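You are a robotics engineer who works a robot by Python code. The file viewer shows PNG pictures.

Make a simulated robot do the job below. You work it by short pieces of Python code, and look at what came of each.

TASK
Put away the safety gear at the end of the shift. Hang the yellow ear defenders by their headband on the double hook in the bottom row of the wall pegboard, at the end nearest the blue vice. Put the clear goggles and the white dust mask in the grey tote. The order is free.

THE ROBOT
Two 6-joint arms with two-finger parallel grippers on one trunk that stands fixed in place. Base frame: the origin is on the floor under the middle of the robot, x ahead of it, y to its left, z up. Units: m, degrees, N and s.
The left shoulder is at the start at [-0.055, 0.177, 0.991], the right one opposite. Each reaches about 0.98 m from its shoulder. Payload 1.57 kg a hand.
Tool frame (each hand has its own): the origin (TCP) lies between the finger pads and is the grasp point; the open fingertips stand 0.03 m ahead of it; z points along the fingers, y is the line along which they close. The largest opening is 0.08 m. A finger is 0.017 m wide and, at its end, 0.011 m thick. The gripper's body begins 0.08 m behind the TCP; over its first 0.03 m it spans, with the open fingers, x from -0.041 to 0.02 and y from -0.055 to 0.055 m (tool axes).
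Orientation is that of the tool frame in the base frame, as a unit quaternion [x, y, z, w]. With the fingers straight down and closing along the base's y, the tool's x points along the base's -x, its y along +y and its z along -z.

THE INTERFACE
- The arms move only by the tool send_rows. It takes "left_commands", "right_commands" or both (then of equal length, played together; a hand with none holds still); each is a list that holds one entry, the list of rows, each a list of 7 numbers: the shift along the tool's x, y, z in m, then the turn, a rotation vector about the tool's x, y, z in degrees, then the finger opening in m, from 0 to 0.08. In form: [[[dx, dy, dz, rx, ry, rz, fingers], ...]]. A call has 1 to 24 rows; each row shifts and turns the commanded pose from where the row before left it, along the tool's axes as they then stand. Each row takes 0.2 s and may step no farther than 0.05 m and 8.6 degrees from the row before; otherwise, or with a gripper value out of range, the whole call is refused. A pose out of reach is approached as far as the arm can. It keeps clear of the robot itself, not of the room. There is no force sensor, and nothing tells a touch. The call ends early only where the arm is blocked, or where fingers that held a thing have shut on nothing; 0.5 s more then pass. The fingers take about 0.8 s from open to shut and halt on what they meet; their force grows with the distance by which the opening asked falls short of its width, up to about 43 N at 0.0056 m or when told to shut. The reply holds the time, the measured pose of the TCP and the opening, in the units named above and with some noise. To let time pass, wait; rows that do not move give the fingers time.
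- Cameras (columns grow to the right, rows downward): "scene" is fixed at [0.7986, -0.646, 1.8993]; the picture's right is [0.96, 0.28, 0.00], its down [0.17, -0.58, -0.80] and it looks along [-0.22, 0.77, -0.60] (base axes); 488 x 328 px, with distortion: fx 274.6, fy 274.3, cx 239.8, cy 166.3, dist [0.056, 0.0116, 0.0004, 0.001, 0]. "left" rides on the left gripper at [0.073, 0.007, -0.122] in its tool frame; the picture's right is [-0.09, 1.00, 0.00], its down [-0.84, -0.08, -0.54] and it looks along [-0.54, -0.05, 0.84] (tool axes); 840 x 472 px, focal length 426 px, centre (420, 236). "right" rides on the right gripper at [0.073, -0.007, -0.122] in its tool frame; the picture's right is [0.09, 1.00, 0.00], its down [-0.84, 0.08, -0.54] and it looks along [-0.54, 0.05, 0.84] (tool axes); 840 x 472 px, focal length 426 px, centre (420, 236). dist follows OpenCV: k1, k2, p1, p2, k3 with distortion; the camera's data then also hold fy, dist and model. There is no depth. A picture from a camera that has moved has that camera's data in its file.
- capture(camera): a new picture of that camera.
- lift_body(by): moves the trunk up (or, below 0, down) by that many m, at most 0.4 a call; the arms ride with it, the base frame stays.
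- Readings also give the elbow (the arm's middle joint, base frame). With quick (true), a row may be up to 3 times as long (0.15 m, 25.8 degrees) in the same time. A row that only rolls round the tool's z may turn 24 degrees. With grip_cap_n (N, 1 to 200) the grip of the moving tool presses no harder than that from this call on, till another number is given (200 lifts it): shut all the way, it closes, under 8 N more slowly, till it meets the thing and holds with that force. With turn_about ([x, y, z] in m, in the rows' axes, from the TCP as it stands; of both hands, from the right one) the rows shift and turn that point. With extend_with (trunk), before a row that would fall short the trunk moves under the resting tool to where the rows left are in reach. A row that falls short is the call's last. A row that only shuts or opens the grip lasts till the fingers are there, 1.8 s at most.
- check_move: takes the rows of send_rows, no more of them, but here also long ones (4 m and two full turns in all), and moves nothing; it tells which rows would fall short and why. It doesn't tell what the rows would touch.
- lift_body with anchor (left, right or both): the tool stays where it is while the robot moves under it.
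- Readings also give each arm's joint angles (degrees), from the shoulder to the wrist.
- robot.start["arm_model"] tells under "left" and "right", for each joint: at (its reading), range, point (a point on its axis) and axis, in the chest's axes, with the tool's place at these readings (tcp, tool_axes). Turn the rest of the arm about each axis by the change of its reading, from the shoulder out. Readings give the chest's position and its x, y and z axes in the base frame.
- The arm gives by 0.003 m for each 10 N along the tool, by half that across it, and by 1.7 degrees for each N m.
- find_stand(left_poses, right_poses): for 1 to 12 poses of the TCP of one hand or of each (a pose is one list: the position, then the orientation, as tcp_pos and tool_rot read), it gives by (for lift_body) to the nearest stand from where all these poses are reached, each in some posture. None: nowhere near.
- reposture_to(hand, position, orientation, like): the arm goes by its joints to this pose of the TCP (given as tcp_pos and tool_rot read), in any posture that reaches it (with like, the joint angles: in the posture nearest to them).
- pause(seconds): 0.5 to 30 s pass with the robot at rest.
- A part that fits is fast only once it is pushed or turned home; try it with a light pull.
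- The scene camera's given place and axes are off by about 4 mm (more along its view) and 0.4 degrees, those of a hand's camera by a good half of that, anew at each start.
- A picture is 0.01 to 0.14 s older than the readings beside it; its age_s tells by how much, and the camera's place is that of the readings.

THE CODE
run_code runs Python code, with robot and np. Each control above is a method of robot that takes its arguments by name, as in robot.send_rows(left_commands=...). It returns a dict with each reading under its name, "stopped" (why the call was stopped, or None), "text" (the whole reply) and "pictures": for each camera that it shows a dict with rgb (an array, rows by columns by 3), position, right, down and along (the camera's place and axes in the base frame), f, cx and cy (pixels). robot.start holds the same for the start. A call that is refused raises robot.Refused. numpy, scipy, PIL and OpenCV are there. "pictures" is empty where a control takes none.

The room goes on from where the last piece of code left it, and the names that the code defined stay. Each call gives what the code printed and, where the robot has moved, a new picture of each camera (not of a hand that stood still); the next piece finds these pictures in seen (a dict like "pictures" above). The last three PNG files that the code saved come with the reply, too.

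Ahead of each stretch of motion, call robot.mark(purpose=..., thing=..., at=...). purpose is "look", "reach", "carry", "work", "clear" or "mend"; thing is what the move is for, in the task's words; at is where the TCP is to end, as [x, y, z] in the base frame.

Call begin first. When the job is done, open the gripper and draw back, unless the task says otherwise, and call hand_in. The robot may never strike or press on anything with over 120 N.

Request:
begin()

```text
The code runs in /workdir/runs/start0.
t: 0.0
left_tcp_pos: [-0.0209, 0.438, 1.1829]
left_tool_rot: [0.001, 1.0, 0.0, 0.002]
left_width: 0.0797
left_joint angles: [95.5, -23.9, 0.0, 71.9, 8.3, 90.8, -95.4]
left_elbow: [0.0057, 0.0404, 1.2994]
right_tcp_pos: [0.3797, -0.1767, 1.1818]
right_tool_rot: [0.0, 1.0, 0.0, 0.0]
right_width: 0.0799
right_joint angles: [0.0, -3.3, 0.0, 66.6, 0.0, 81.7, 0.0]
right_elbow: [-0.025, -0.1785, 1.3344]
trunk travel left (down, up): [-0.273, 0.054]
chest position: [-0.0846, 0.0001, 0.9949]
chest axes: [[0.9897, 0.0, -0.1433], [0.0, 1.0, 0.0], [0.1433, 0.0, 0.9897]]
at 0 s; pictures: scene, right, left
```

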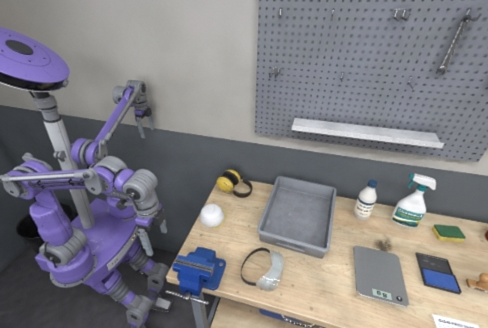

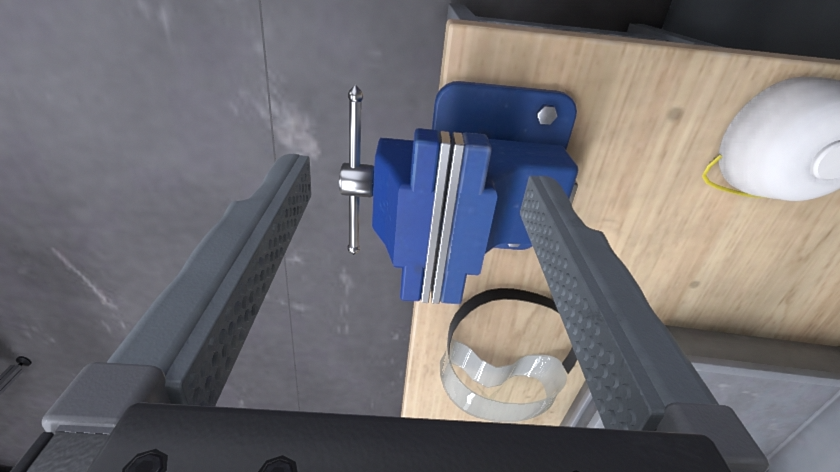

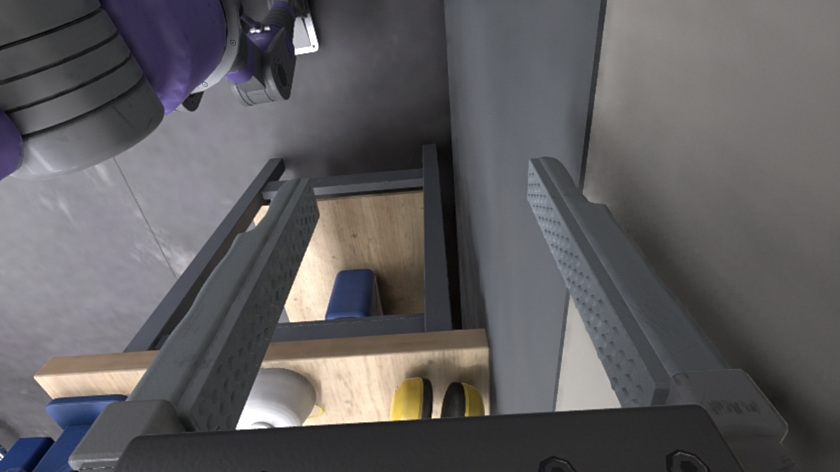

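```python
from PIL import Image
import cv2, json
s=robot.start
print(s.keys())
print(s['text'])
print(s['arm_model'])
for k,p in s['pictures'].items():
    print(k,{a:b for a,b in p.items() if a!='rgb'})
p=s['pictures']['scene']
Image.fromarray(p['rgb']).resize((1464,984),Image.LANCZOS).save('sc.png')
```

```text
dict_keys(['stopped', 'text', 't', 'left_tcp_pos', 'left_tool_rot', 'left_width', 'left_joint angles', 'left_elbow', 'right_tcp_pos', 'right_tool_rot', 'right_width', 'right_joint angles', 'right_elbow', 'trunk travel left (down, up)', 'chest position', 'chest axes', 'pictures', 'arm_model'])
t: 0.0
left_tcp_pos: [-0.0209, 0.438, 1.1829]
left_tool_rot: [0.001, 1.0, 0.0, 0.002]
left_width: 0.0797
left_joint angles: [95.5, -23.9, 0.0, 71.9, 8.3, 90.8, -95.4]
left_elbow: [0.0057, 0.0404, 1.2994]
right_tcp_pos: [0.3797, -0.1767, 1.1818]
right_tool_rot: [0.0, 1.0, 0.0, 0.0]
right_width: 0.0799
right_joint angles: [0.0, -3.3, 0.0, 66.6, 0.0, 81.7, 0.0]
right_elbow: [-0.025, -0.1785, 1.3344]
trunk travel left (down, up): [-0.273, 0.054]
chest position: [-0.0846, 0.0001, 0.9949]
chest axes: [[0.9897, 0.0, -0.1433], [0.0, 1.0, 0.0], [0.1433, 0.0, 0.9897]]
{'left': {'at': [95.54, -23.94, 0.0, 71.92, 8.31, 90.82, -95.44], 'range': [[-129.0, 129.0], [-52.0, 84.0], [0.0, 0.0], [28.0, 167.0], [-164.0, 164.0], [-115.0, 115.0], [-172.0, 172.0]], 'point': [[0.03, 0.1766, -0.1619], [0.03, 0.1766, 0.0], [0.034, 0.135, 0.0941], [0.0435, 0.0379, 0.3137], [0.0144, 0.3377, 0.412], [0.0047, 0.4372, 0.412], [0.0142, 0.4372, 0.3477]], 'axis': [[0.0, 0.0, 1.0], [0.0, 0.0, 0.0], [0.0, 0.0, 0.0], [0.0, 0.0, 0.0], [0.0966, -0.9953, 0.0], [-0.9849, -0.0956, -0.1446], [-0.1453, 0.0003, 0.9894]], 'slides': [False, False, False, False, False, False, False], 'tcp': [0.0367, 0.4371, 0.1943], 'tool_axes':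 [[-0.9894, -0.0008, -0.1453], [-0.0007, 1.0, -0.0004], [0.1453, -0.0003, -0.9894]]}, 'right': {'at': [0.0, -3.28, 0.0, 66.62, -0.01, 81.74, 0.01], 'range': [[-129.0, 129.0], [-52.0, 84.0], [0.0, 0.0], [28.0, 167.0], [-164.0, 164.0], [-115.0, 115.0], [-172.0, 172.0]], 'point': [[0.03, -0.1766, -0.1619], [0.03, -0.1766, 0.0], [0.0241, -0.1766, 0.1028], [0.0104, -0.1766, 0.3426], [0.3012, -0.1766, 0.4684], [0.4012, -0.1766, 0.4684], [0.4105, -0.1766, 0.404]], 'axis': [[0.0, 0.0, -1.0], [0.0, 0.0, 0.0], [0.0, 0.0, 0.0], [0.0, 0.0, 0.0], [1.0, 0.0, 0.0], [0.0, 1.0, -0.0001], [0.1436, -0.0001, -0.9896]], 'slides': [False, False, False, False, False, False, False], 'tcp': [0.4327, -0.1766, 0.2506], 'tool_axes': [[-0.9896, 0.0001, -0.1436], [0.0001, 1.0, -0.0001], [0.1436, -0.0001, -0.9896]]}}
scene {'position': array([ 0.7986, -0.646 ,  1.8993]), 'right': array([0.9611, 0.2761, 0.    ]), 'down': array([ 0.1662, -0.5785, -0.7986]), 'along': array([-0.2205,  0.7675, -0.6019]), 'f': 274.6, 'cx': 239.8, 'cy': 166.3, 'fy': 274.3, 'dist': array([0.056 , 0.0116, 0.0004, 0.001 , 0.    ]), 'model': 'radial', 'age_s': 0.105}
right {'position': array([ 0.3064, -0.185 ,  1.3002]), 'right': array([-9.120e-02,  9.959e-01, -7.000e-04]), 'down': array([0.8365, 0.077 , 0.5425]), 'along': array([ 0.5404,  0.0488, -0.84  ]), 'f': 425.5, 'cx': 420.0, 'cy': 236.0, 'age_s': 0.121}
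left {'position': array([-0.093 ,  0.4437,  1.3051]), 'right': array([9.150e-02, 9.958e-01, 4.000e-04]), 'down': array([ 0.8363, -0.0771,  0.5429]), 'along': array([ 0.5407, -0.0493, -0.8398]), 'f': 425.5, 'cx': 420.0, 'cy': 236.0, 'age_s': 0.12}
at 0 s; pictures: sc.png
```

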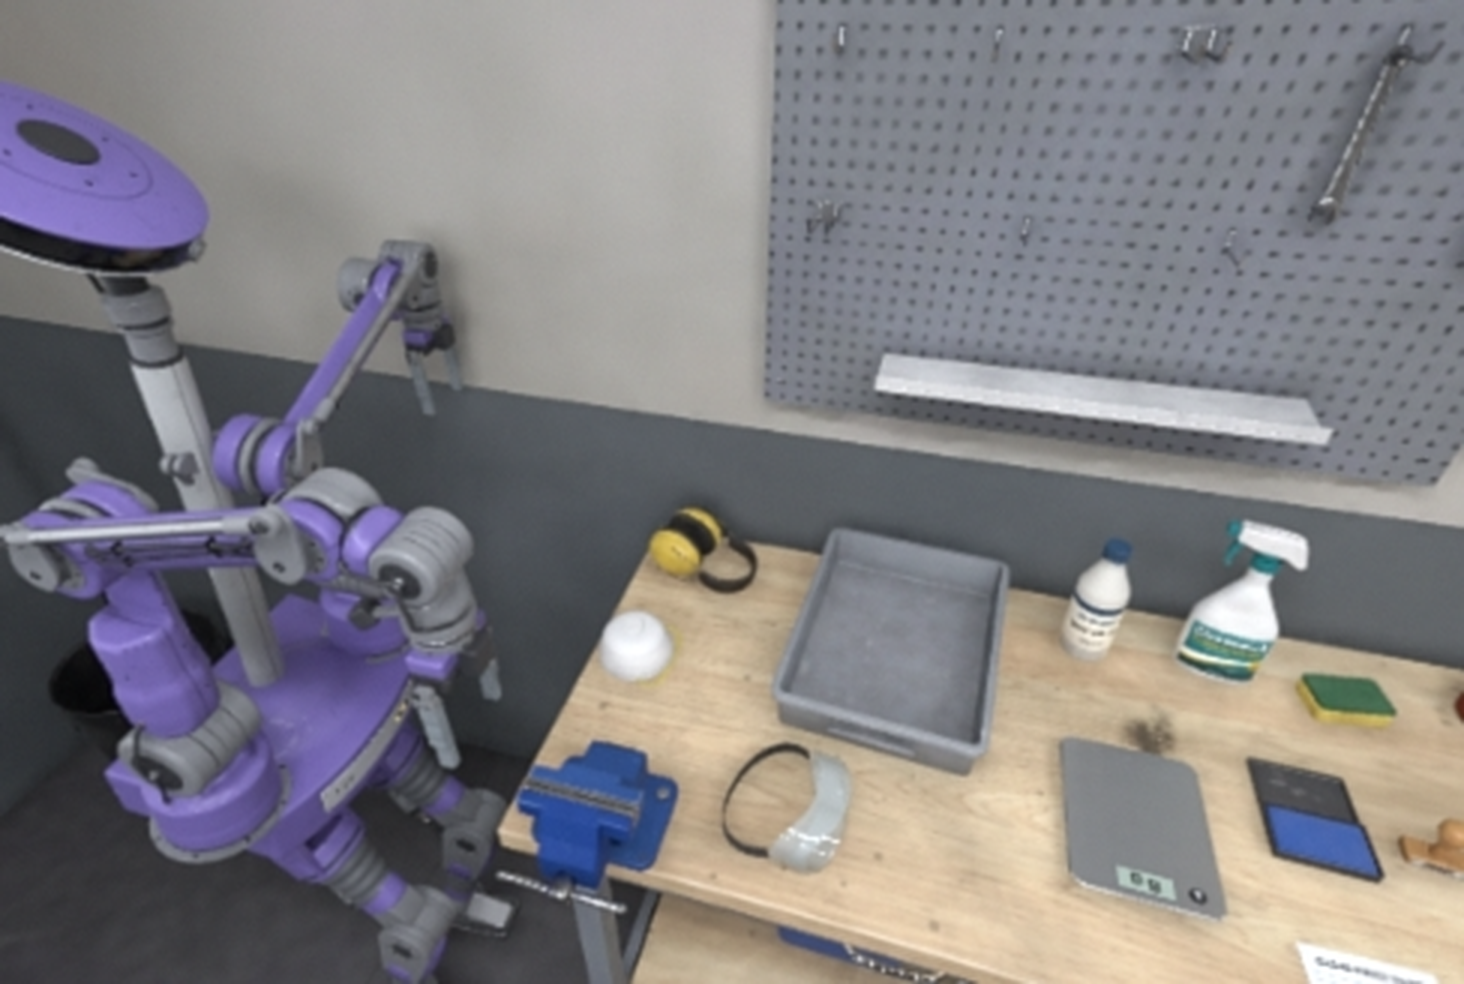

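```python
from scipy.spatial.transform import Rotation as R, Slerp
np.set_printoptions(precision=4,suppress=True)
def ray(p,u,v):
    if 'dist' in p:
        K=np.array([[p['f'],0,p['cx']],[0,p['fy'],p['cy']],[0,0,1]])
        x,y=cv2.undistortPoints(np.array([[[u,v]]],float),K,np.array(p['dist']))[0,0]
    else:
        x=(u-p['cx'])/p['f'];y=(v-p['cy'])/p['f']
    d=x*np.array(p['right'])+y*np.array(p['down'])+np.array(p['along'])
    return np.array(p['position']),d/np.linalg.norm(d)
def onplane(p,u,v,val,ax=2):
    o,d=ray(p,u,v); return o+d*(val-o[ax])/d[ax]
def tri(*obs):
    A=np.zeros((3,3));b=np.zeros(3);rs=[]
    for p,u,v in obs:
        o,d=ray(p,u,v);M=np.eye(3)-np.outer(d,d);A+=M;b+=M@o;rs.append((o,M))
    X=np.linalg.solve(A,b)
    return X,[round(float(np.linalg.norm(M@(X-o))),4) for o,M in rs]
def proj(p,X):
    X=np.atleast_2d(X)-np.array(p['position'])
    x=X@p['right'];y=X@p['down'];z=X@p['along']
    x=x/z;y=y/z
    if 'dist' in p:
        k1,k2,p1,p2,k3=p['dist'];r2=x*x+y*y;k=1+k1*r2+k2*r2*r2
        x,y=x*k+2*p1*x*y+p2*(r2+2*x*x),y*k+p1*(r2+2*y*y)+2*p2*x*y
    return np.stack([x*p['f']+p['cx'],y*p.get('fy',p['f'])+p['cy']],-1)
def crop(p,box,sc,name,grid=20,pts=None):
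    u0,v0,u1,v1=box
    im=cv2.resize(np.ascontiguousarray(p['rgb'][v0:v1,u0:u1]),None,fx=sc,fy=sc,interpolation=cv2.INTER_CUBIC)
    if grid:
        for u in range((u0//grid+1)*grid,u1,grid):
            x=int((u-u0+.5)*sc);cv2.line(im,(x,0),(x,10),(255,0,0),1);cv2.putText(im,str(u),(x-12,22),0,.4,(255,0,0),1)
        for v in range((v0//grid+1)*grid,v1,grid):
            y=int((v-v0+.5)*sc);cv2.line(im,(0,y),(10,y),(255,0,0),1);cv2.putText(im,str(v),(12,y+4),0,.4,(255,0,0),1)
        for u in range((u0//grid+1)*grid,u1,grid):
            for v in range((v0//grid+1)*grid,v1,grid):
                cv2.circle(im,(int((u-u0+.5)*sc),int((v-v0+.5)*sc)),1,(255,0,0),-1)
    if pts is not None:
        for u,v in proj(p,np.array(pts)):
            if np.isfinite(u) and abs(u)<5000 and abs(v)<5000: cv2.circle(im,(int((u-u0+.5)*sc),int((v-v0+.5)*sc)),2,(0,255,0),-1)
    Image.fromarray(im).save(name)
P0=s['pictures']
def avgcap(cam,n=8):
    ps=[robot.capture(camera=cam)['pictures'][cam] for _ in range(n)]
    p=dict(ps[-1]);p['rgb']=np.mean([q['rgb'].astype(float) for q in ps],0).round().astype(np.uint8)
    for k in ['position','right','down','along']: p[k]=np.mean([q[k] for q in ps],0)
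    return p
S0=avgcap('scene');R0=avgcap('right',4);L0=avgcap('left',4)
crop(S0,(180,150,350,310),7,'a.png',10)
crop(S0,(245,40,325,140),10,'b.png',10)
crop(R0,(400,0,840,440),2.5,'c.png',20)
```

```text
at 0 s; pictures: a.png, b.png, c.png
```

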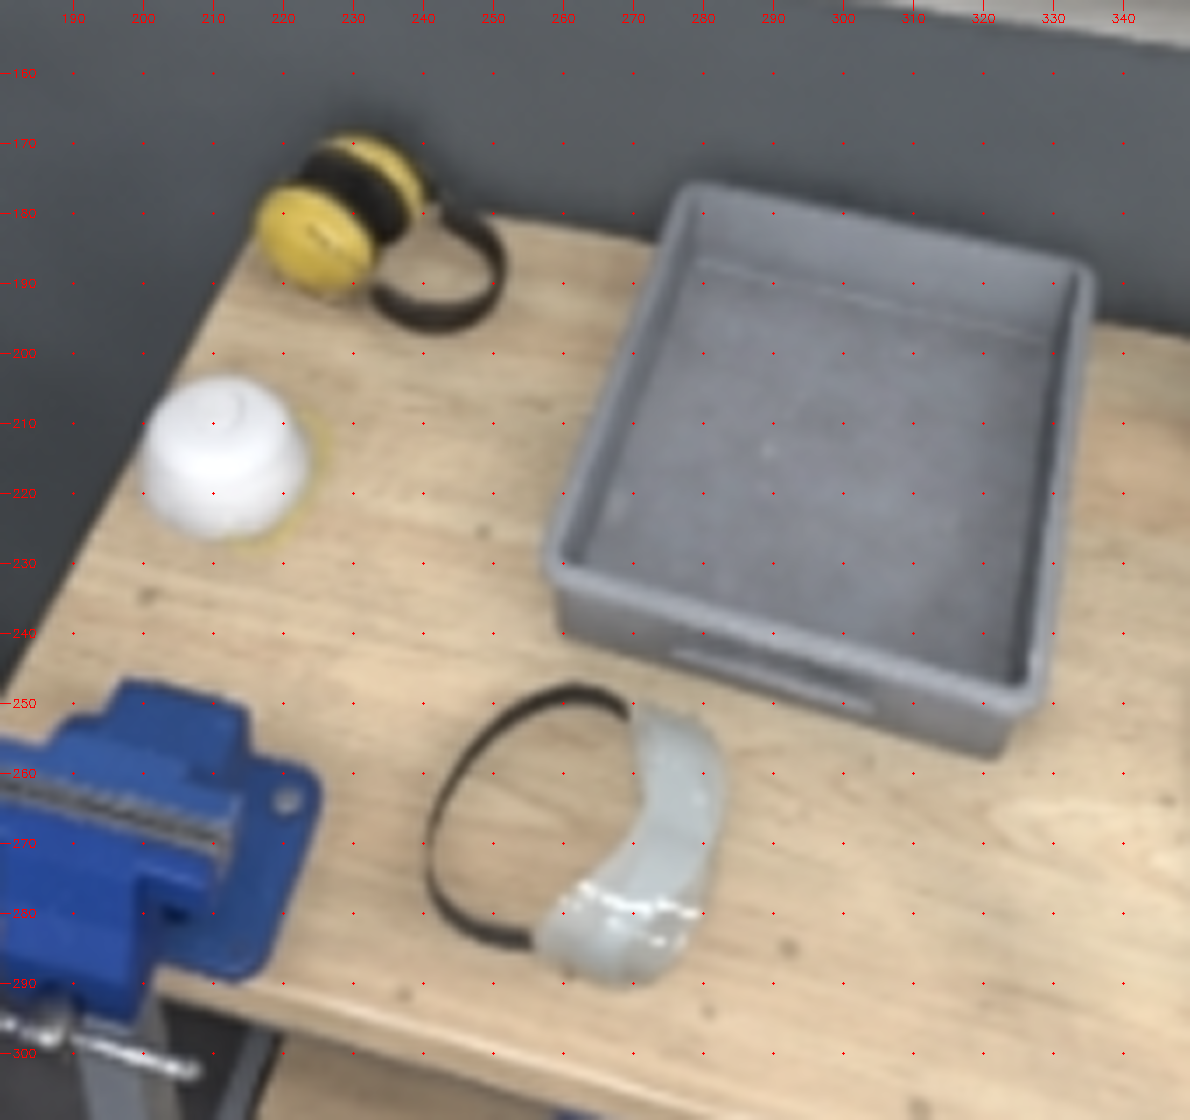

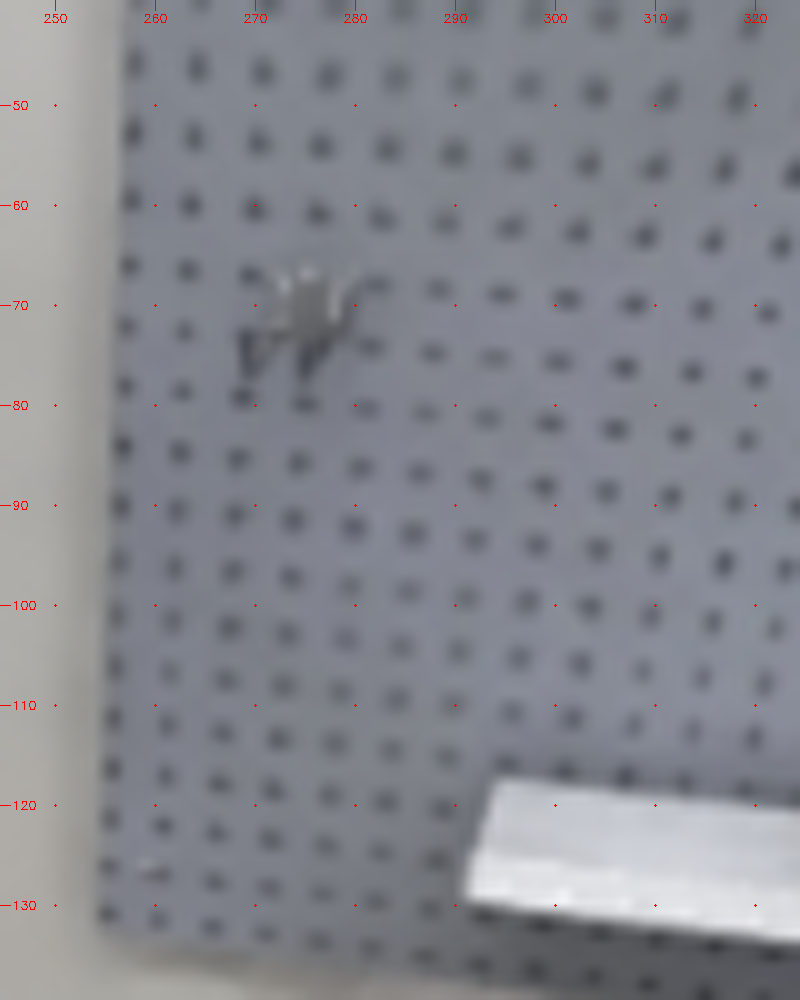

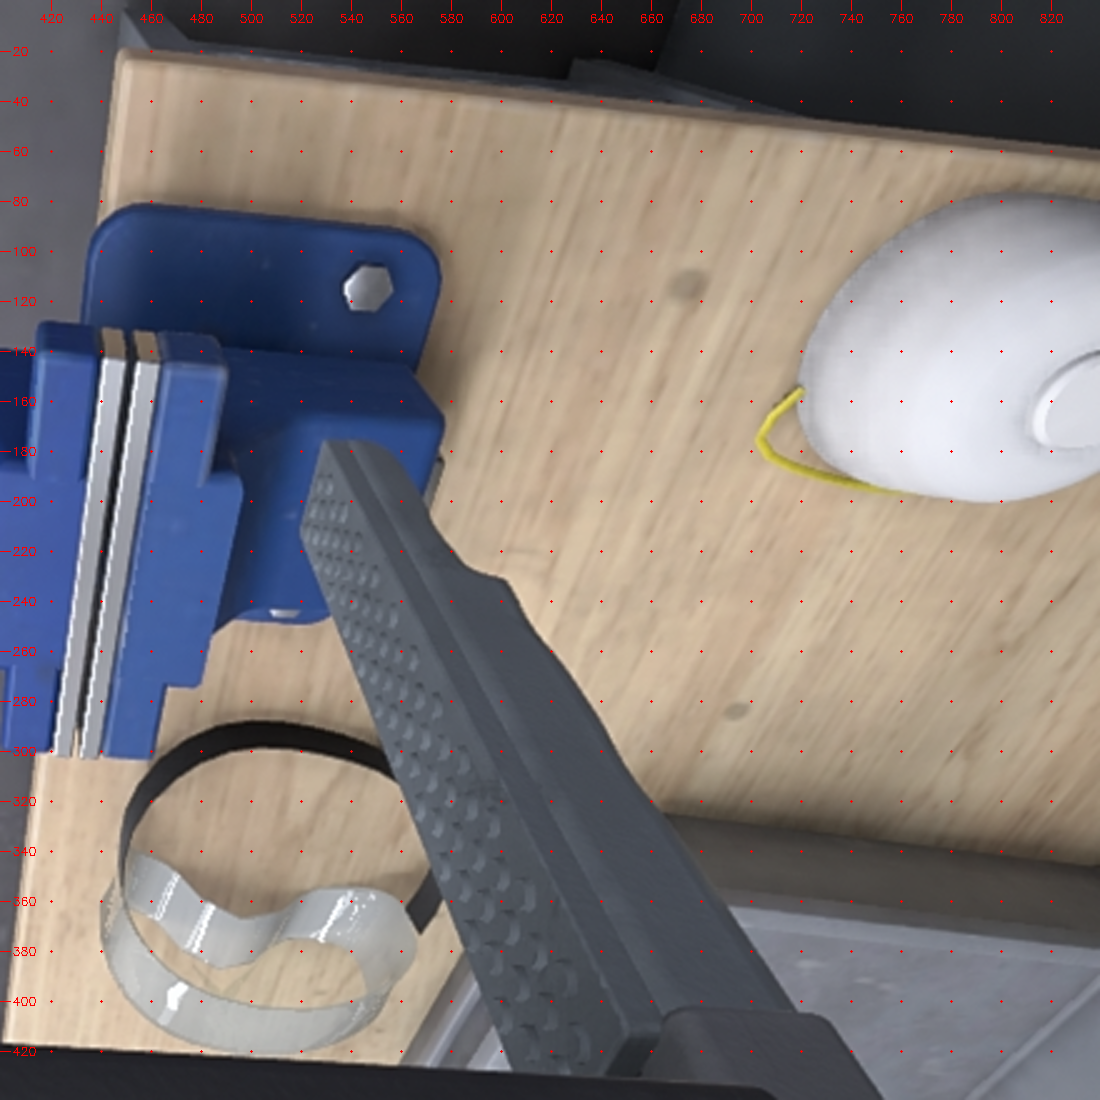

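```python
print(tri((S0,200.5,234.7),(R0,675,114)))
print(tri((S0,248.5,225.6),(R0,694,284)))
print(tri((S0,220.6,263.8),(R0,513,243)))
print('corner',tri((S0,166.5,277),(R0,447,23),(L0,34,376)))
crop(L0,(0,300,560,472),2.6,'a.png',20)
crop(S0,(205,160,265,205),16,'b.png',5)
crop(S0,(230,240,295,300),14,'c.png',5)
```

```text
(array([0.4061, 0.0714, 0.9047]), [0.0075, 0.0075])
(array([0.6018, 0.18  , 0.9054]), [0.0081, 0.0081])
(array([ 0.5471, -0.059 ,  0.9324]), [0.0076, 0.0076])
corner (array([ 0.3528, -0.1512,  0.9033]), [0.0089, 0.009, 0.0005])
at 0 s; pictures: a.png, b.png, c.png
```

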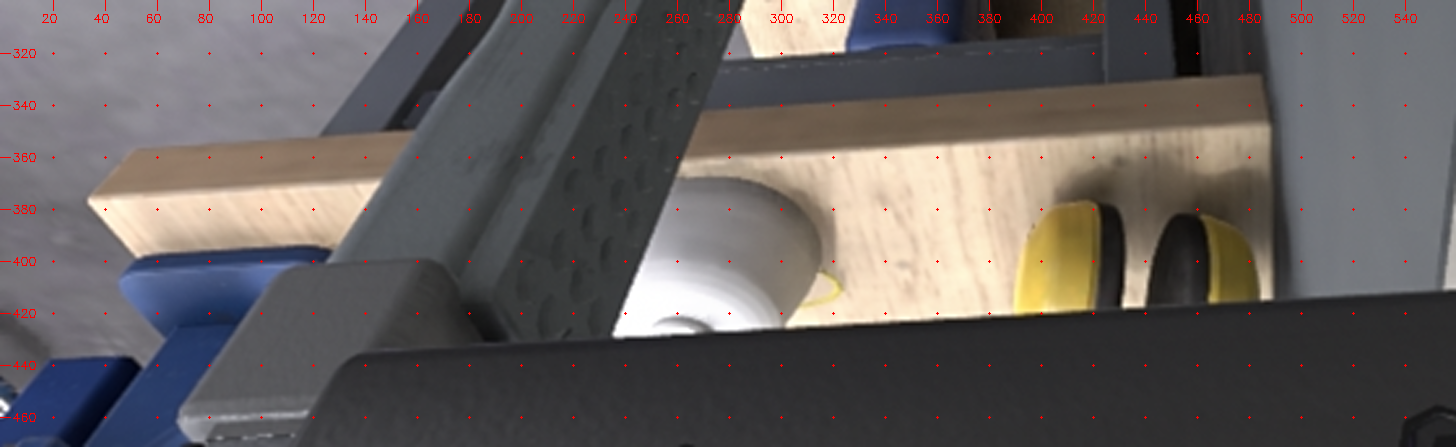

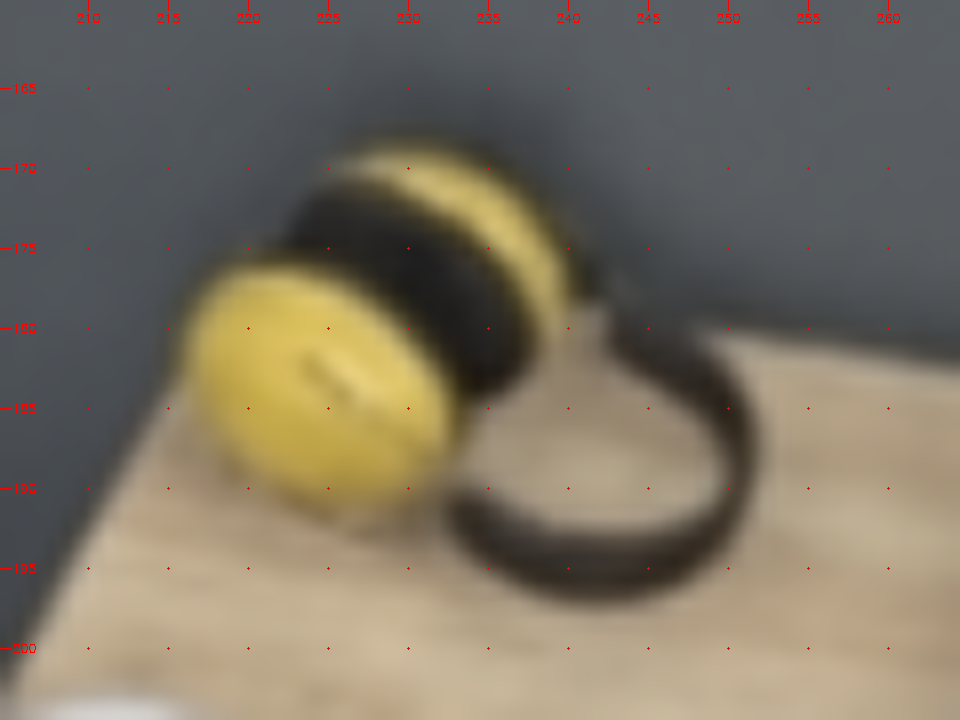

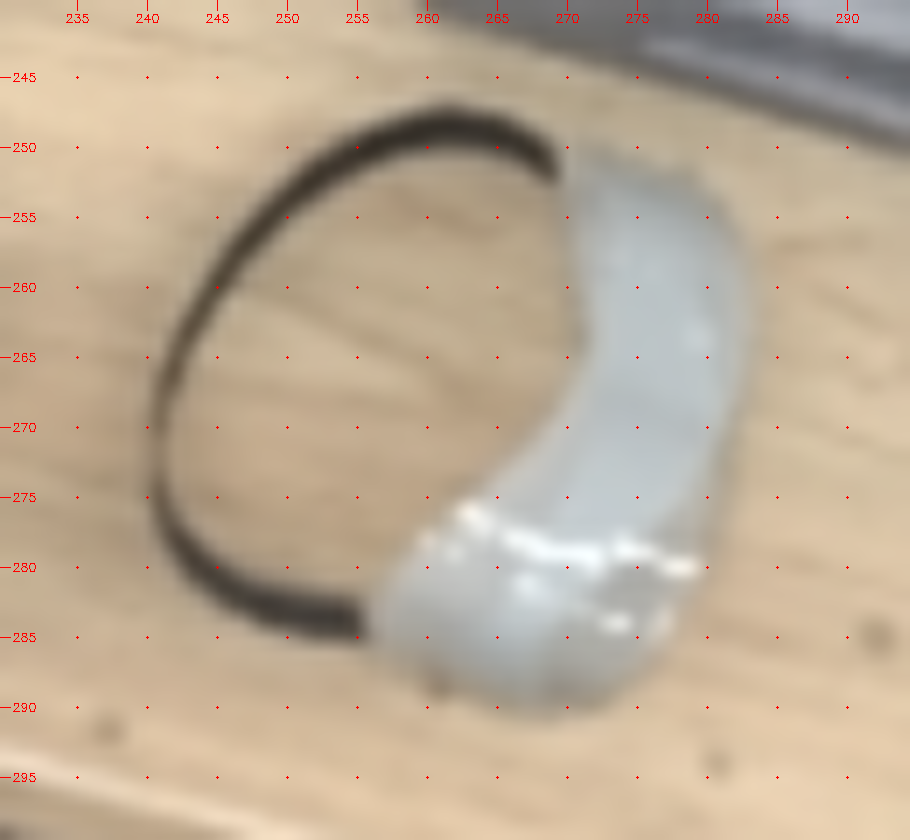

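```python
print('corner',tri((R0,447,23),(L0,34,376.5)))
for z in (0.9,0.91):
    print(z)
    print(' R corner',onplane(R0,447,23,z),'edge',onplane(R0,830,62,z),'front',onplane(R0,402,410,z))
    print(' L corner',onplane(L0,34,376.5,z),'back',onplane(L0,487.5,346.5,z))
    print(' S corner',onplane(S0,166.5,277,z),'front',onplane(S0,280,308,z),'left',onplane(S0,210,193,z),'back',onplane(S0,260,182,z),onplane(S0,345,197,z),onplane(S0,480,221,z))
    print(' knots',onplane(R0,675,114,z),onplane(S0,200.5,234.7,z),onplane(R0,694,284,z),onplane(S0,248.5,225.6,z))
def tipsof(r,h):
    p=np.array(r[h+'_tcp_pos']);Q=R.from_quat(r[h+'_tool_rot']);w=r[h+'_width']
    return [p+Q.apply([0,sg*(w/2+0.004),0.03]) for sg in (-1,1)]
pts=tipsof(s,'left')+tipsof(s,'right')
crop(S0,(120,100,180,150),14,'a.png',5,pts)
crop(S0,(120,200,180,270),14,'b.png',5,pts)
crop(S0,(240,0,488,175),6,'c.png',10)
```

```text
corner (array([ 0.3517, -0.1562,  0.9008]), [0.0044, 0.0044])
0.9
 R corner [ 0.3481 -0.1586  0.9   ] edge [0.348 0.183 0.9  ] front [ 0.8802 -0.1603  0.9   ]
 L corner [ 0.3568 -0.1558  0.9   ] back [0.3548 0.4951 0.9   ]
 S corner [ 0.3557 -0.1416  0.9   ] front [ 0.8005 -0.1367  0.9   ] left [0.3449 0.3559 0.9   ] back [0.582  0.5186 0.9   ] [1.0336 0.5238 0.9   ] [1.6101 0.5313 0.9   ]
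 knots [0.4052 0.0656 0.9   ] [0.4036 0.0841 0.9   ] [0.6022 0.1739 0.9   ] [0.5993 0.1951 0.9   ]
0.91
 R corner [ 0.3471 -0.1592  0.91  ] edge [0.347  0.1738 0.91  ] front [ 0.8659 -0.1609  0.91  ]
 L corner [ 0.3457 -0.141   0.91  ] back [0.3437 0.4938 0.91  ]
 S corner [ 0.3601 -0.1467  0.91  ] front [ 0.8005 -0.1418  0.91  ] left [0.3494 0.3459 0.91  ] back [0.5842 0.507  0.91  ] [1.0313 0.5121 0.91  ] [1.602  0.5195 0.91  ]
 knots [0.4027 0.0593 0.91  ] [0.4076 0.0768 0.91  ] [0.5948 0.1649 0.91  ] [0.6013 0.1867 0.91  ]
at 0 s; pictures: a.png, b.png, c.png
```

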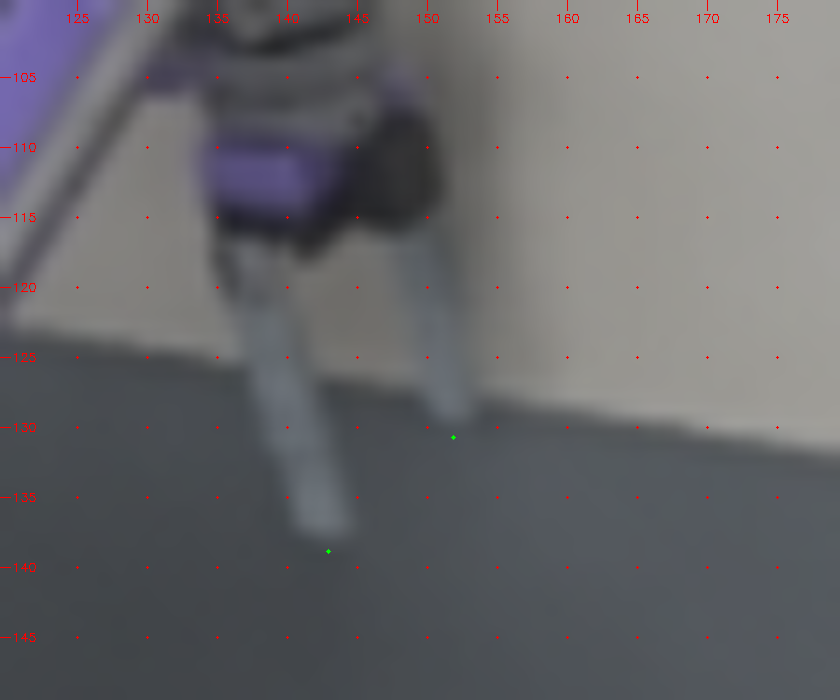

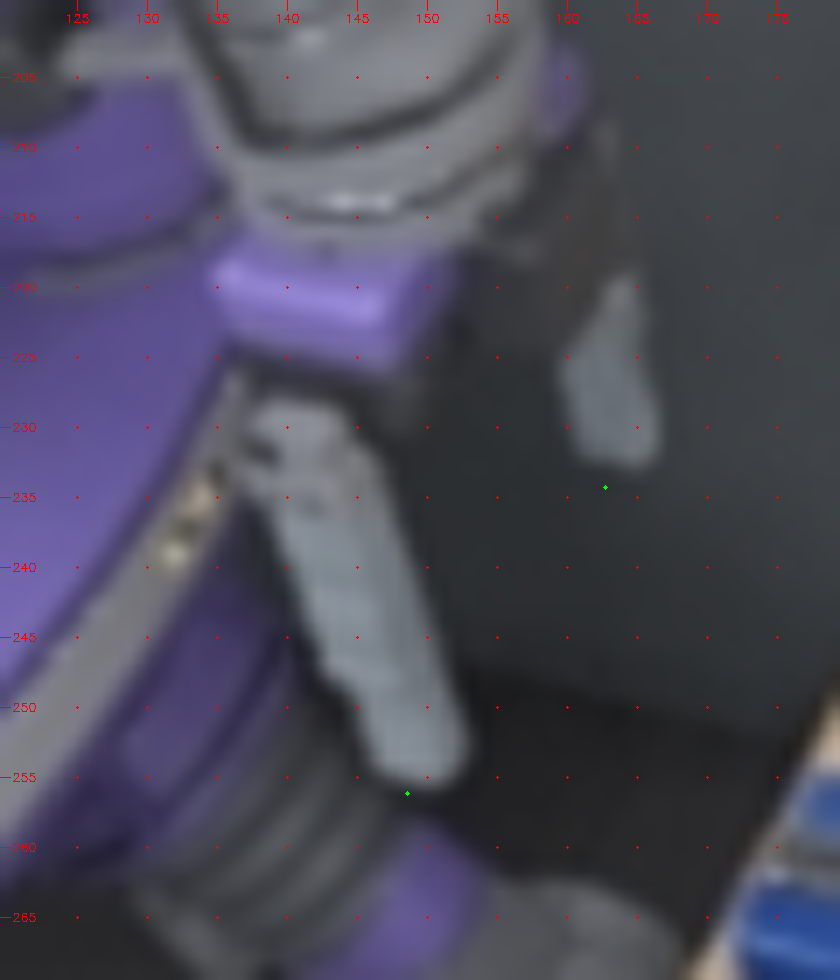

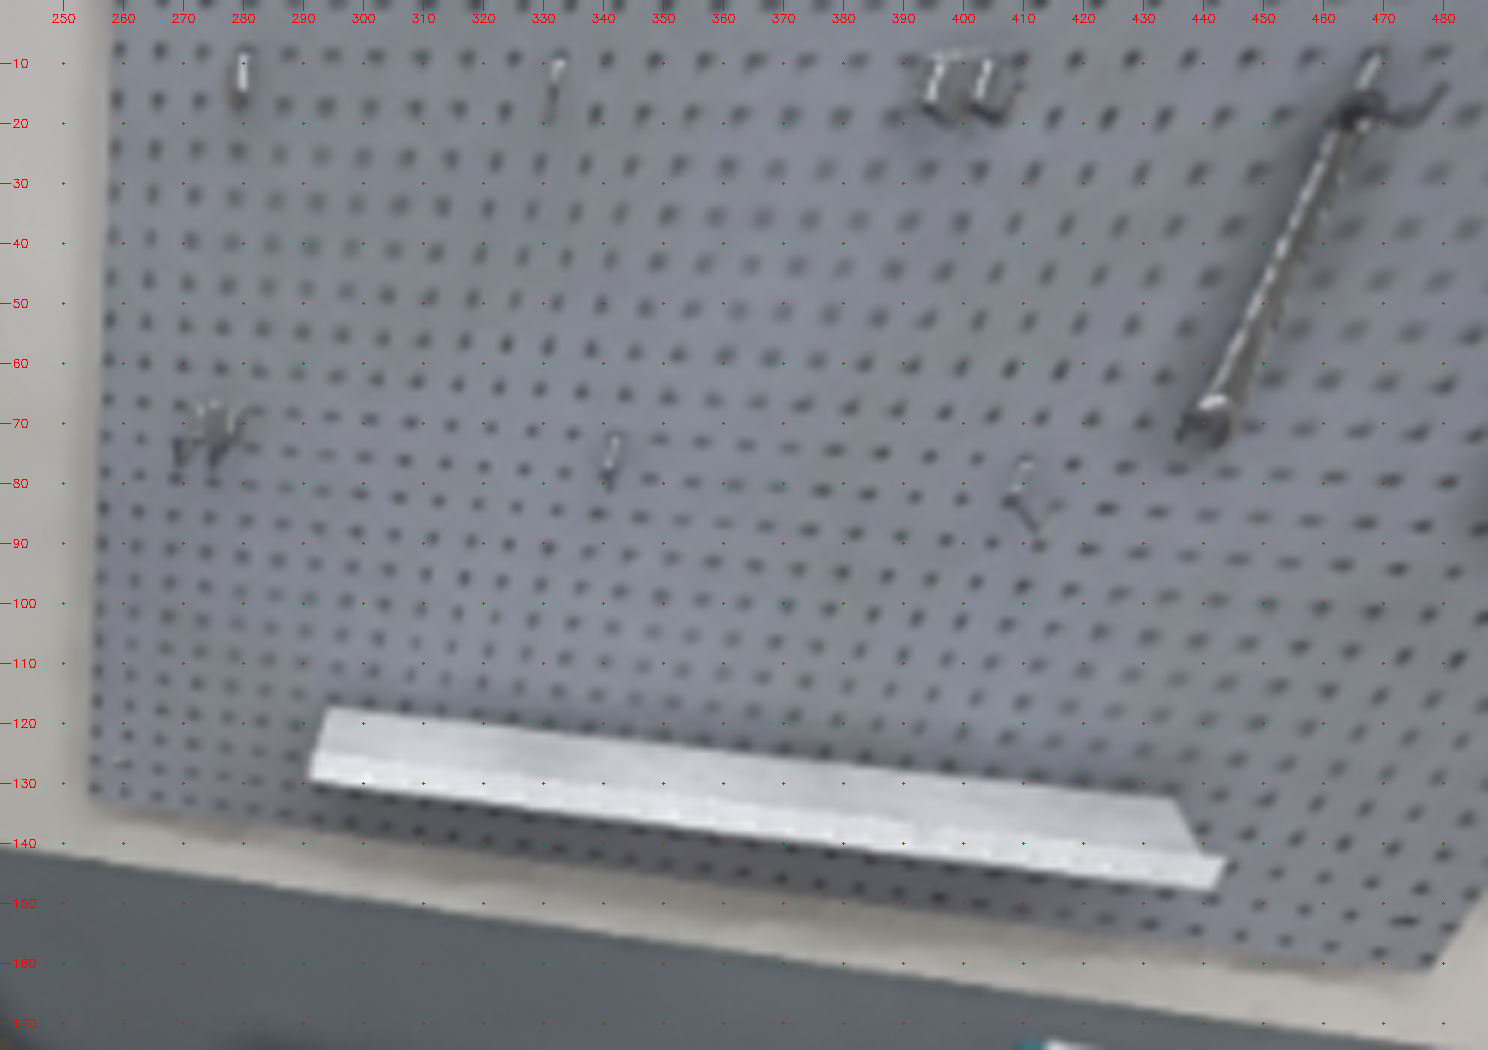

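```python
from scipy.optimize import least_squares
from scipy import ndimage as ndi
g=S0['rgb'].astype(float).mean(2)
d=ndi.gaussian_filter(g,3)-ndi.gaussian_filter(g,0.8)
mx=(d==ndi.maximum_filter(d,5))&(d>4)
H=[]
for v,u in zip(*np.nonzero(mx)):
    if 259<u<485 and 3<v<112+(u-260)*0.1:
        if (266<u<284 and 62<v<82) or (u>432 and v<80) or v<24 or (336<u<347 and 68<v<88) or (403<u<418 and 72<v<94): continue
        w=np.clip(d[v-1:v+2,u-1:u+2],0,None);yy,xx=np.mgrid[-1:2,-1:2]
        du=0.5*(d[v,u-1]-d[v,u+1])/(d[v,u-1]-2*d[v,u]+d[v,u+1]);dv=0.5*(d[v-1,u]-d[v+1,u])/(d[v-1,u]-2*d[v,u]+d[v+1,u])
        H.append((u+du,v+dv))
H=np.array(H);print(len(H))
W=np.array([onplane(S0,u,v,0.5,1) for u,v in H])
for ax in (0,2):
    ps=np.linspace(0.02,0.032,1201);sc=[abs(np.exp(2j*np.pi*W[:,ax]/p).mean()) for p in ps];print(ps[np.argmax(sc)],max(sc))
def adj(p,x):
    q=dict(p);Q=R.from_rotvec(np.radians(x[3:6]))
    q['position']=np.array(p['position'])+x[:3]
    for k in ('right','down','along'): q[k]=Q.apply(p[k])
    return q
print(onplane(S0,275.5,67,0.5,1),onplane(S0,254,133,0.5,1),onplane(S0,478,162,0.5,1))
```

```text
369
0.025750000000000002 0.9879099916686653
0.025570000000000002 0.9435348504872825
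[0.6213 0.5    1.542 ] [0.5416 0.5    1.2199] [1.4526 0.5    1.227 ]
at 0 s; pictures: none, as the robot has not moved
```

```python
def idx(vals,p):
    ph=np.angle(np.exp(2j*np.pi*vals/p).mean())/(2*np.pi)*p
    return np.round((vals-ph)/p),ph
ix,phx=idx(W[:,0],0.02575);iz,phz=idx(W[:,2],0.02557)
ix0=round((0.6213-phx)/0.02575);iz0=round((1.542-phz)/0.02557);ix-=ix0;iz-=iz0
tipobs=np.array([[142.7,137.4],[152,129.5],[149.8,254.6],[163.6,232.3]])
def res(x):
    S=adj(S0,x[:6]);Rr=adj(R0,x[6:12]);L=adj(L0,x[12:18]);x0,y0,z0,pt,zb=x[18:23]
    r=[]
    r+=list(x[:3]/0.004)+list(x[3:6]/0.35)+list(x[6:9]/0.002)+list(x[9:12]/0.22)+list(x[12:15]/0.002)+list(x[15:18]/0.22)
    G=np.stack([x0+ix*pt,y0+0*ix,z0+iz*pt],1)
    r+=list(((proj(S,G)-H)/0.4).ravel())
    r+=list(((proj(S,np.array(pts))-tipobs)/0.7).ravel())
    for a,b in [((200.5,234.7),(675,114)),((248.5,225.6),(694,284)),((166.5,277),(447,23))]:
        r+=list((proj(S,onplane(Rr,*b,zb))[0]-a)/0.4)
    r+=list((proj(L,onplane(Rr,447,23,zb))[0]-(34,376.5))/1.5)
    r+=[(onplane(Rr,447,23,zb)[0]-onplane(Rr,830,62,zb)[0])/0.0015,(onplane(Rr,447,23,zb)[1]-onplane(Rr,402,410,zb)[1])/0.0015,(onplane(L,34,376.5,zb)[0]-onplane(L,487.5,346.5,zb)[0])/0.002]
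    r+=[(onplane(S,280,308,zb)[1]-onplane(Rr,402,410,zb)[1])/0.003,(onplane(S,260,182,zb)[1]-onplane(L,487.5,346.5,zb)[1])/0.004]
    return np.array(r)
x=np.zeros(23);x[18:23]=[0.62,0.49,1.54,0.0254,0.9]
o=least_squares(res,x,loss='soft_l1',x_scale=[.004]*3+[.3]*3+[.004]*3+[.3]*3+[.004]*3+[.3]*3+[.01,.01,.01,.001,.01]);x=o.x;print(x, x[21]);print(o.fun[-22:],np.std(o.fun[18:-22]))
xS=x[:6].copy();xR=x[6:12].copy();xL=x[12:18].copy()
S1=adj(S0,xS);R1=adj(R0,xR);L1=adj(L0,xL);zb=x[22]
print('corner',onplane(R1,447,23,zb),onplane(L1,487.5,346.5,zb))
print('wall line', tri((S1,200,135.5),(L1,583,200)))
for nm,uv in dict(a=(258,231),b=(327,250),c=(335,188),d=(277,176)).items(): print(nm,onplane(S1,*uv,0.975))
print(onplane(S1,260,240,zb),onplane(S1,322,258,zb))
print('strap ends',tri((S1,269,252),(R1,566,367)),tri((S1,255.5,284),(R1,449,348)))
print('valve',tri((S1,211,208.3),(R1,836,161)),tri((S1,211,208.3),(L1,260,428)))
```

```text
[ 0.0018  0.001   0.0021 -0.6825  0.3026 -0.1669  0.0019  0.0036 -0.0004
  0.1045 -0.0791  0.1658 -0.0005 -0.0006  0.0003 -0.0498  0.0144 -0.2093
  0.6135  0.5788  1.5032  0.0276  0.9038] 0.027622683413389897
[ 0.3114  0.6483 -0.0977 -0.0136 -0.5319  0.3143 -0.4156  0.3038  0.2748
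  0.2214  0.3229  0.5613  0.0677 -3.573  -0.5812 -0.34   -0.11    0.6854
  0.0982  0.1286  1.0202 -0.0357] 0.3166269889957663
corner [ 0.3501 -0.1544  0.9038] [0.3504 0.492  0.9038]
wall line (array([0.137 , 0.6141, 1.0046]), [0.0679, 0.0679])
a [0.6604 0.1    0.975 ]
b [0.9402 0.0831 0.975 ]
c [0.9676 0.4651 0.975 ]
d [0.6761 0.4817 0.975 ]
[0.669  0.1114 0.9038] [0.9324 0.0939 0.9038]
strap ends (array([0.7213, 0.0418, 0.9365]), [0.0024, 0.0024]) (array([ 0.6995, -0.109 ,  0.9388]), [0.0004, 0.0004])
valve (array([0.4173, 0.1819, 0.963 ]), [0.001, 0.001]) (array([0.4167, 0.1781, 0.9631]), [0.0024, 0.0024])
at 0 s; pictures: none, as the robot has not moved
```

```python
def frame(z,y=None,x=None):
    z=np.array(z,float);z/=np.linalg.norm(z)
    if y is not None:
        y=np.array(y,float);y=y-z*(y@z);y/=np.linalg.norm(y);x=np.cross(y,z)
    else:
        x=np.array(x,float);x=x-z*(x@z);x/=np.linalg.norm(x);y=np.cross(z,x)
    return R.from_matrix(np.stack([x,y,z],1))
def pose(p,Q): return [float(a) for a in p]+[float(a) for a in Q.as_quat()]
import time
for p,z,y in [((0.628,0.43,1.53),(0,1,0),(0,0,1)),((0.628,0.43,1.53),(.5,.866,0),(0,0,1)),((0.628,0.43,1.53),(.7,.7,0),(0,0,1)),((0.573,0.43,1.48),(0,1,0),(-1,0,0)),((0.573,0.43,1.48),(0,1,0.4),(-1,0,0)),((0.683,0.43,1.48),(0.24,.66,.7),(-1,0,0)),((0.658,0.42,1.41),(0.0,.7,.7),(-1,0,0)),((0.658,0.42,1.41),(0.18,.68,.7),(-1,0,0)),((0.73,-0.03,0.95),(0,0,-1),(1,0,0)),((0.78,0.3,0.98),(0,0,-1),(0,1,0))]:
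    t=time.time();r=robot.find_stand(left_poses=[pose(p,frame(z,y))]);print(p,z,r['text'],round(time.time()-t,2))
print(r.keys())
for nm,uv,z in [('cupN',(225,183),0.942),('apex',(251,191),0.916),('nearband',(241,195),0.922),('nearend',(233,191),0.93),('farend',(243,180.5),0.93),('farband',(248,183),0.922)]:
    print(nm,onplane(S1,*uv,z))
for uv in [(390,415),(421,415),(432,410),(440,412),(465,410),(484,410)]: print(uv,onplane(L1,*uv,0.96))
print('wall',onplane(L1,583,200,0.5,1),onplane(L1,556,405,0.5,1),onplane(L1,605,5,0.5,1),onplane(S1,175,131,0.5,1),onplane(S1,245,142,0.5,1))
```

```text
(0.628, 0.43, 1.53) (0, 1, 0) by: None 0.06
(0.628, 0.43, 1.53) (0.5, 0.866, 0) by: None 0.05
(0.628, 0.43, 1.53) (0.7, 0.7, 0) by: None 0.05
(0.573, 0.43, 1.48) (0, 1, 0) by: None 0.06
(0.573, 0.43, 1.48) (0, 1, 0.4) by: None 0.06
(0.683, 0.43, 1.48) (0.24, 0.66, 0.7) by: None 0.06
(0.658, 0.42, 1.41) (0.0, 0.7, 0.7) by: None 0.06
(0.658, 0.42, 1.41) (0.18, 0.68, 0.7) by: None 0.06
(0.73, -0.03, 0.95) (0, 0, -1) by: None 0.05
(0.78, 0.3, 0.98) (0, 0, -1) by: None 0.06
dict_keys(['stopped', 'text', 'by', 'pictures'])
cupN [0.4159 0.3913 0.942 ]
apex [0.5577 0.3948 0.916 ]
nearband [0.5169 0.3455 0.922 ]
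nearend [0.471  0.3552 0.93  ]
farend [0.499  0.4498 0.93  ]
farband [0.5281 0.4459 0.922 ]
(390, 415) [0.4065 0.3551 0.96  ]
(421, 415) [0.4104 0.3961 0.96  ]
(432, 410) [0.4011 0.4115 0.96  ]
(440, 412) [0.4064 0.4217 0.96  ]
(465, 410) [0.4052 0.4546 0.96  ]
(484, 410) [0.4075 0.4795 0.96  ]
wall [-0.0078  0.5     1.1553] [0.1256 0.5    1.1538] [-0.0764  0.5     1.1531] [0.1059 0.5    1.1507] [0.496 0.5   1.146]
at 0 s; pictures: scene
```

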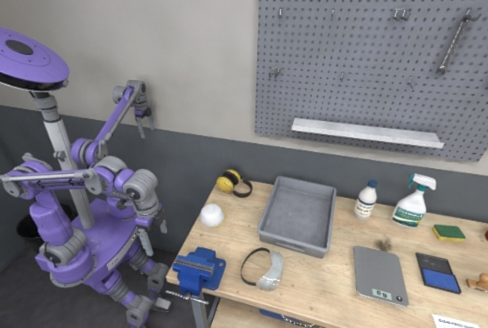

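```python
LA,LB,LC,LT=0.3432,0.3168,0.1,0.22
CH=(np.array(s['chest position']),np.array(s['chest axes']).T)
def ik(h,p,Q,ch=None):
    c,A=ch or CH
    sg=1 if h=='left' else -1
    M=A.T@Q.as_matrix();w=A.T@(np.array(p)-c)-LT*M[:,2]-np.array([0.03,sg*0.1766,0])
    yaw=np.arctan2(w[1],w[0]);r=np.hypot(w[0],w[1])-LC;d=np.hypot(r,w[2])
    dd=min(d,LA+LB-1e-6)
    a=np.arctan2(r,w[2]);q2=a-np.arccos((LA**2+dd**2-LB**2)/(2*LA*dd));q4=a+np.arccos(np.clip((LB**2+dd**2-LA**2)/(2*LB*dd),-1,1))
    N=R.from_euler('z',-yaw).as_matrix()@M
    T0=np.array([[0,0,1],[0,1,0],[-1,0,0.]])
    e=R.from_matrix(N@T0.T).as_euler('XYX',degrees=True)
    return dict(d=d,q=np.array([sg*np.degrees(yaw),np.degrees(q2),0,np.degrees(q4),-sg*e[0],e[1],-sg*e[2]]))
for h in ('left','right'): print(ik(h,s[h+'_tcp_pos'],R.from_quat(s[h+'_tool_rot'])),s[h+'_joint angles'])
cur=s
def onerow(h,p,Q,w=0.08,r=None):
    r=r or cur;Q0=R.from_quat(r[h+'_tool_rot'])
    return [float(a) for a in list(Q0.inv().apply(np.array(p)-r[h+'_tcp_pos']))+list((Q0.inv()*Q).as_rotvec(degrees=True))+[w]]
r=robot.check_move(right_commands=[[[-0.015,0,0,0,0,0,0.08]]*24]);print(r['text'],r.keys())
D=frame((0,0,-1),(0,1,0))
for z,Q in [(1.53,frame((1,0,0),(0,1,0))),(1.4,frame((1,0,0),(0,1,0))),(1.18,D),(0.95,D),(0.75,D)]:
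    out=[]
    for xx in np.arange(0.45,1.05,0.01):
        b=robot.find_stand(left_poses=[pose((xx,0.177,z),Q)])['by']
        if not out or b!=out[-1][1]: out.append((round(xx,2),b,round(ik('left',(xx,0.177,z),Q)['d'],3)))
    print(z,out)
```

```text
{'d': np.float64(0.4436750597805207), 'q': array([ 95.746 , -23.7821,   0.    ,  71.8394,   8.4259,  90.845 ,
       -95.7984])} [95.5, -23.9, 0.0, 71.9, 8.3, 90.8, -95.4]
{'d': np.float64(0.5419810181433076), 'q': array([ 0.0309, -3.2077,  0.    , 66.4493,  0.0045, 81.7613, -0.0312])} [0.0, -3.3, 0.0, 66.6, 0.0, 81.7, 0.0]
right hand would fall short: row 12, 13, 14, 15, 16, 17, 18, 19, 20, 21, 22, 23, 24 (row 12: the arm is stretched; short by 0.009 m and 0.0 degrees; no clear posture reaches the last pose from here; with extend_with the robot looks for a place from which the rows are in reach) dict_keys(['stopped', 'text', 'right hand would fall short', 'pictures'])
1.53 [(np.float64(0.45), 0.0, np.float64(0.584)), (np.float64(0.63), None, np.float64(0.664))]
1.4 [(np.float64(0.45), 0.0, np.float64(0.463)), (np.float64(0.76), None, np.float64(0.652))]
1.18 [(np.float64(0.45), 0.0, np.float64(0.587)), (np.float64(0.54), None, np.float64(0.652))]
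0.95 [(np.float64(0.45), 0.0, np.float64(0.45)), (np.float64(0.65), None, np.float64(0.636))]
0.75 [(np.float64(0.45), 0.0, np.float64(0.406)), (np.float64(0.67), None, np.float64(0.626))]
at 0 s; pictures: scene
```

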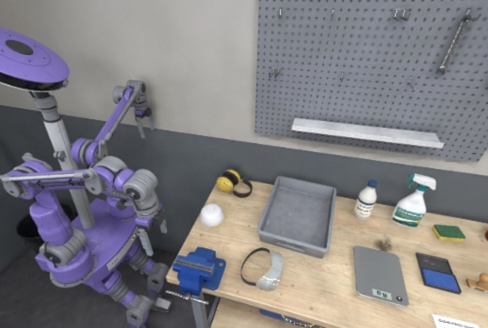

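```python
def ok(h,p,Q):
    r=robot.check_move(**{h+'_commands':[[onerow(h,p,Q)]]});return 'would fall short: row' not in r['text'],r['text']
print(ok('right',(0.45,-0.177,1.18),D))
B=[]
for wz in (0.8,0.9,1.0,1.1,1.2,1.3,1.4,1.5):
    Q=frame((1,0,-0.5),(0,1,0));zz=Q.apply([0,0,1])
    lo,hi=0.35,0.75
    for i in range(9):
        m=(lo+hi)/2
        if ok('right',np.array([m,-0.177,wz])+LT*zz,Q)[0]: lo=m
        else: hi=m
    k=ik('right',np.array([lo,-0.177,wz])+LT*zz,Q);B.append((lo,wz))
    print(wz,round(lo,4),round(k['d'],4),k['q'].round(1),ok('right',np.array([lo+0.004,-0.177,wz])+LT*zz,Q)[1][30:])
```

```text
(True, 'every row is in reach')
0.8 0.6625 0.6431 [  0.   85.2   0.  111.2   0.1  18.3  -0.1] ow 1 (row 1: joint 2 at its end (1 is at the shoulder); short by 0.006 m and 1.0 degrees; the last pose is in reach with the trunk moved by -0.05 m; with extend_with the robot looks for a place from which the rows are in reach)
0.9 0.7 0.6604 [ 0.  88.3  0.  88.5  0.1 18.3 -0.1] ow 1 (row 1: joint 2 at its end (1 is at the shoulder); short by 0.007 m and 1.0 degrees; no clear posture reaches the last pose from here; with extend_with the robot looks for a place from which the rows are in reach)
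1.0 0.7055 0.6619 [ 0.  79.6  0.  79.8  0.1 18.3 -0.1] ow 1 (row 1: the arm is stretched; short by 0.008 m and 1.0 degrees; the last pose is in reach with the trunk moved by 0.05 m; with extend_with the robot looks for a place from which the rows are in reach)
1.1 0.6953 0.6629 [ 0.  70.9  0.  71.1  0.1 18.3 -0.1] ow 1 (row 1: the arm is stretched; short by 0.01 m and 1.0 degrees; the last pose is in reach with the trunk moved by 0.05 m; with extend_with the robot looks for a place from which the rows are in reach)
1.2 0.668 0.6628 [ 0.  61.9  0.  62.1  0.1 18.3 -0.1] ow 1 (row 1: the arm is stretched; short by 0.01 m and 1.0 degrees; the last pose is in reach with the trunk moved by 0.05 m; with extend_with the robot looks for a place from which the rows are in reach)
1.3 0.6227 0.663 [ 0.  52.4  0.  52.6  0.1 18.3 -0.1] ow 1 (row 1: the arm is stretched; short by 0.012 m and 2.0 degrees; the last pose is in reach with the trunk moved by 0.05 m; with extend_with the robot looks for a place from which the rows are in reach)
1.4 0.5531 0.6624 [ 0.1 41.9  0.  42.1  0.2 18.3 -0.2] ow 1 (row 1: the arm is stretched; short by 0.011 m and 2.0 degrees; the last pose is in reach with the trunk moved by 0.05 m; with extend_with the robot looks for a place from which the rows are in reach)
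1.5 0.45 0.6626 [ 0.1 29.4  0.  29.6  0.2 18.3 -0.2] ow 1 (row 1: joint 3 at its end (1 is at the shoulder); short by 0.012 m and 2.0 degrees; the last pose is in reach with the trunk moved by 0.05 m; with extend_with the robot looks for a place from which the rows are in reach)
at 0 s; pictures: scene
```

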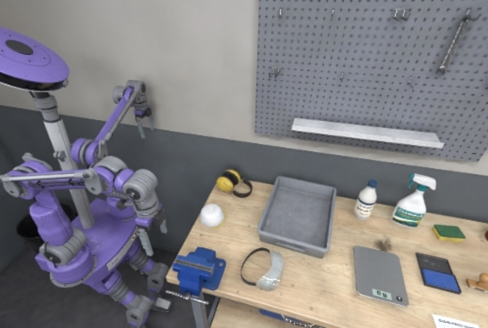

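```python
import re
B=[]
for wz in (0.7,0.8,0.9,1.0,1.1,1.2,1.3,1.4,1.5):
    Q=frame((1,0,-0.5),(0,1,0));zz=Q.apply([0,0,1])
    lo,hi=0.35,0.85;tx=''
    for i in range(9):
        m=(lo+hi)/2
        a,t=ok('right',np.array([m,-0.177,wz])+LT*zz,Q)
        if a or 'trunk moved by' in t: lo=m;tx=t
        else: hi=m
    k=ik('right',np.array([lo,-0.177,wz])+LT*zz,Q);B.append((lo,wz))
    print(wz,round(lo,4),round(k['d'],4),re.findall('moved by [-0-9.]+',tx))
```

```text
0.7 0.6986 0.7105 ['moved by -0.25']
0.8 0.6928 0.6723 ['moved by -0.25']
0.9 0.7006 0.661 ['moved by 0.05']
1.0 0.7348 0.6911 ['moved by 0.05']
1.1 0.7357 0.7027 ['moved by 0.05']
1.2 0.7182 0.7103 ['moved by 0.05']
1.3 0.684 0.7172 ['moved by 0.05']
1.4 0.6303 0.7233 ['moved by 0.05']
1.5 0.5502 0.7283 ['moved by 0.05']
at 0 s; pictures: scene
```

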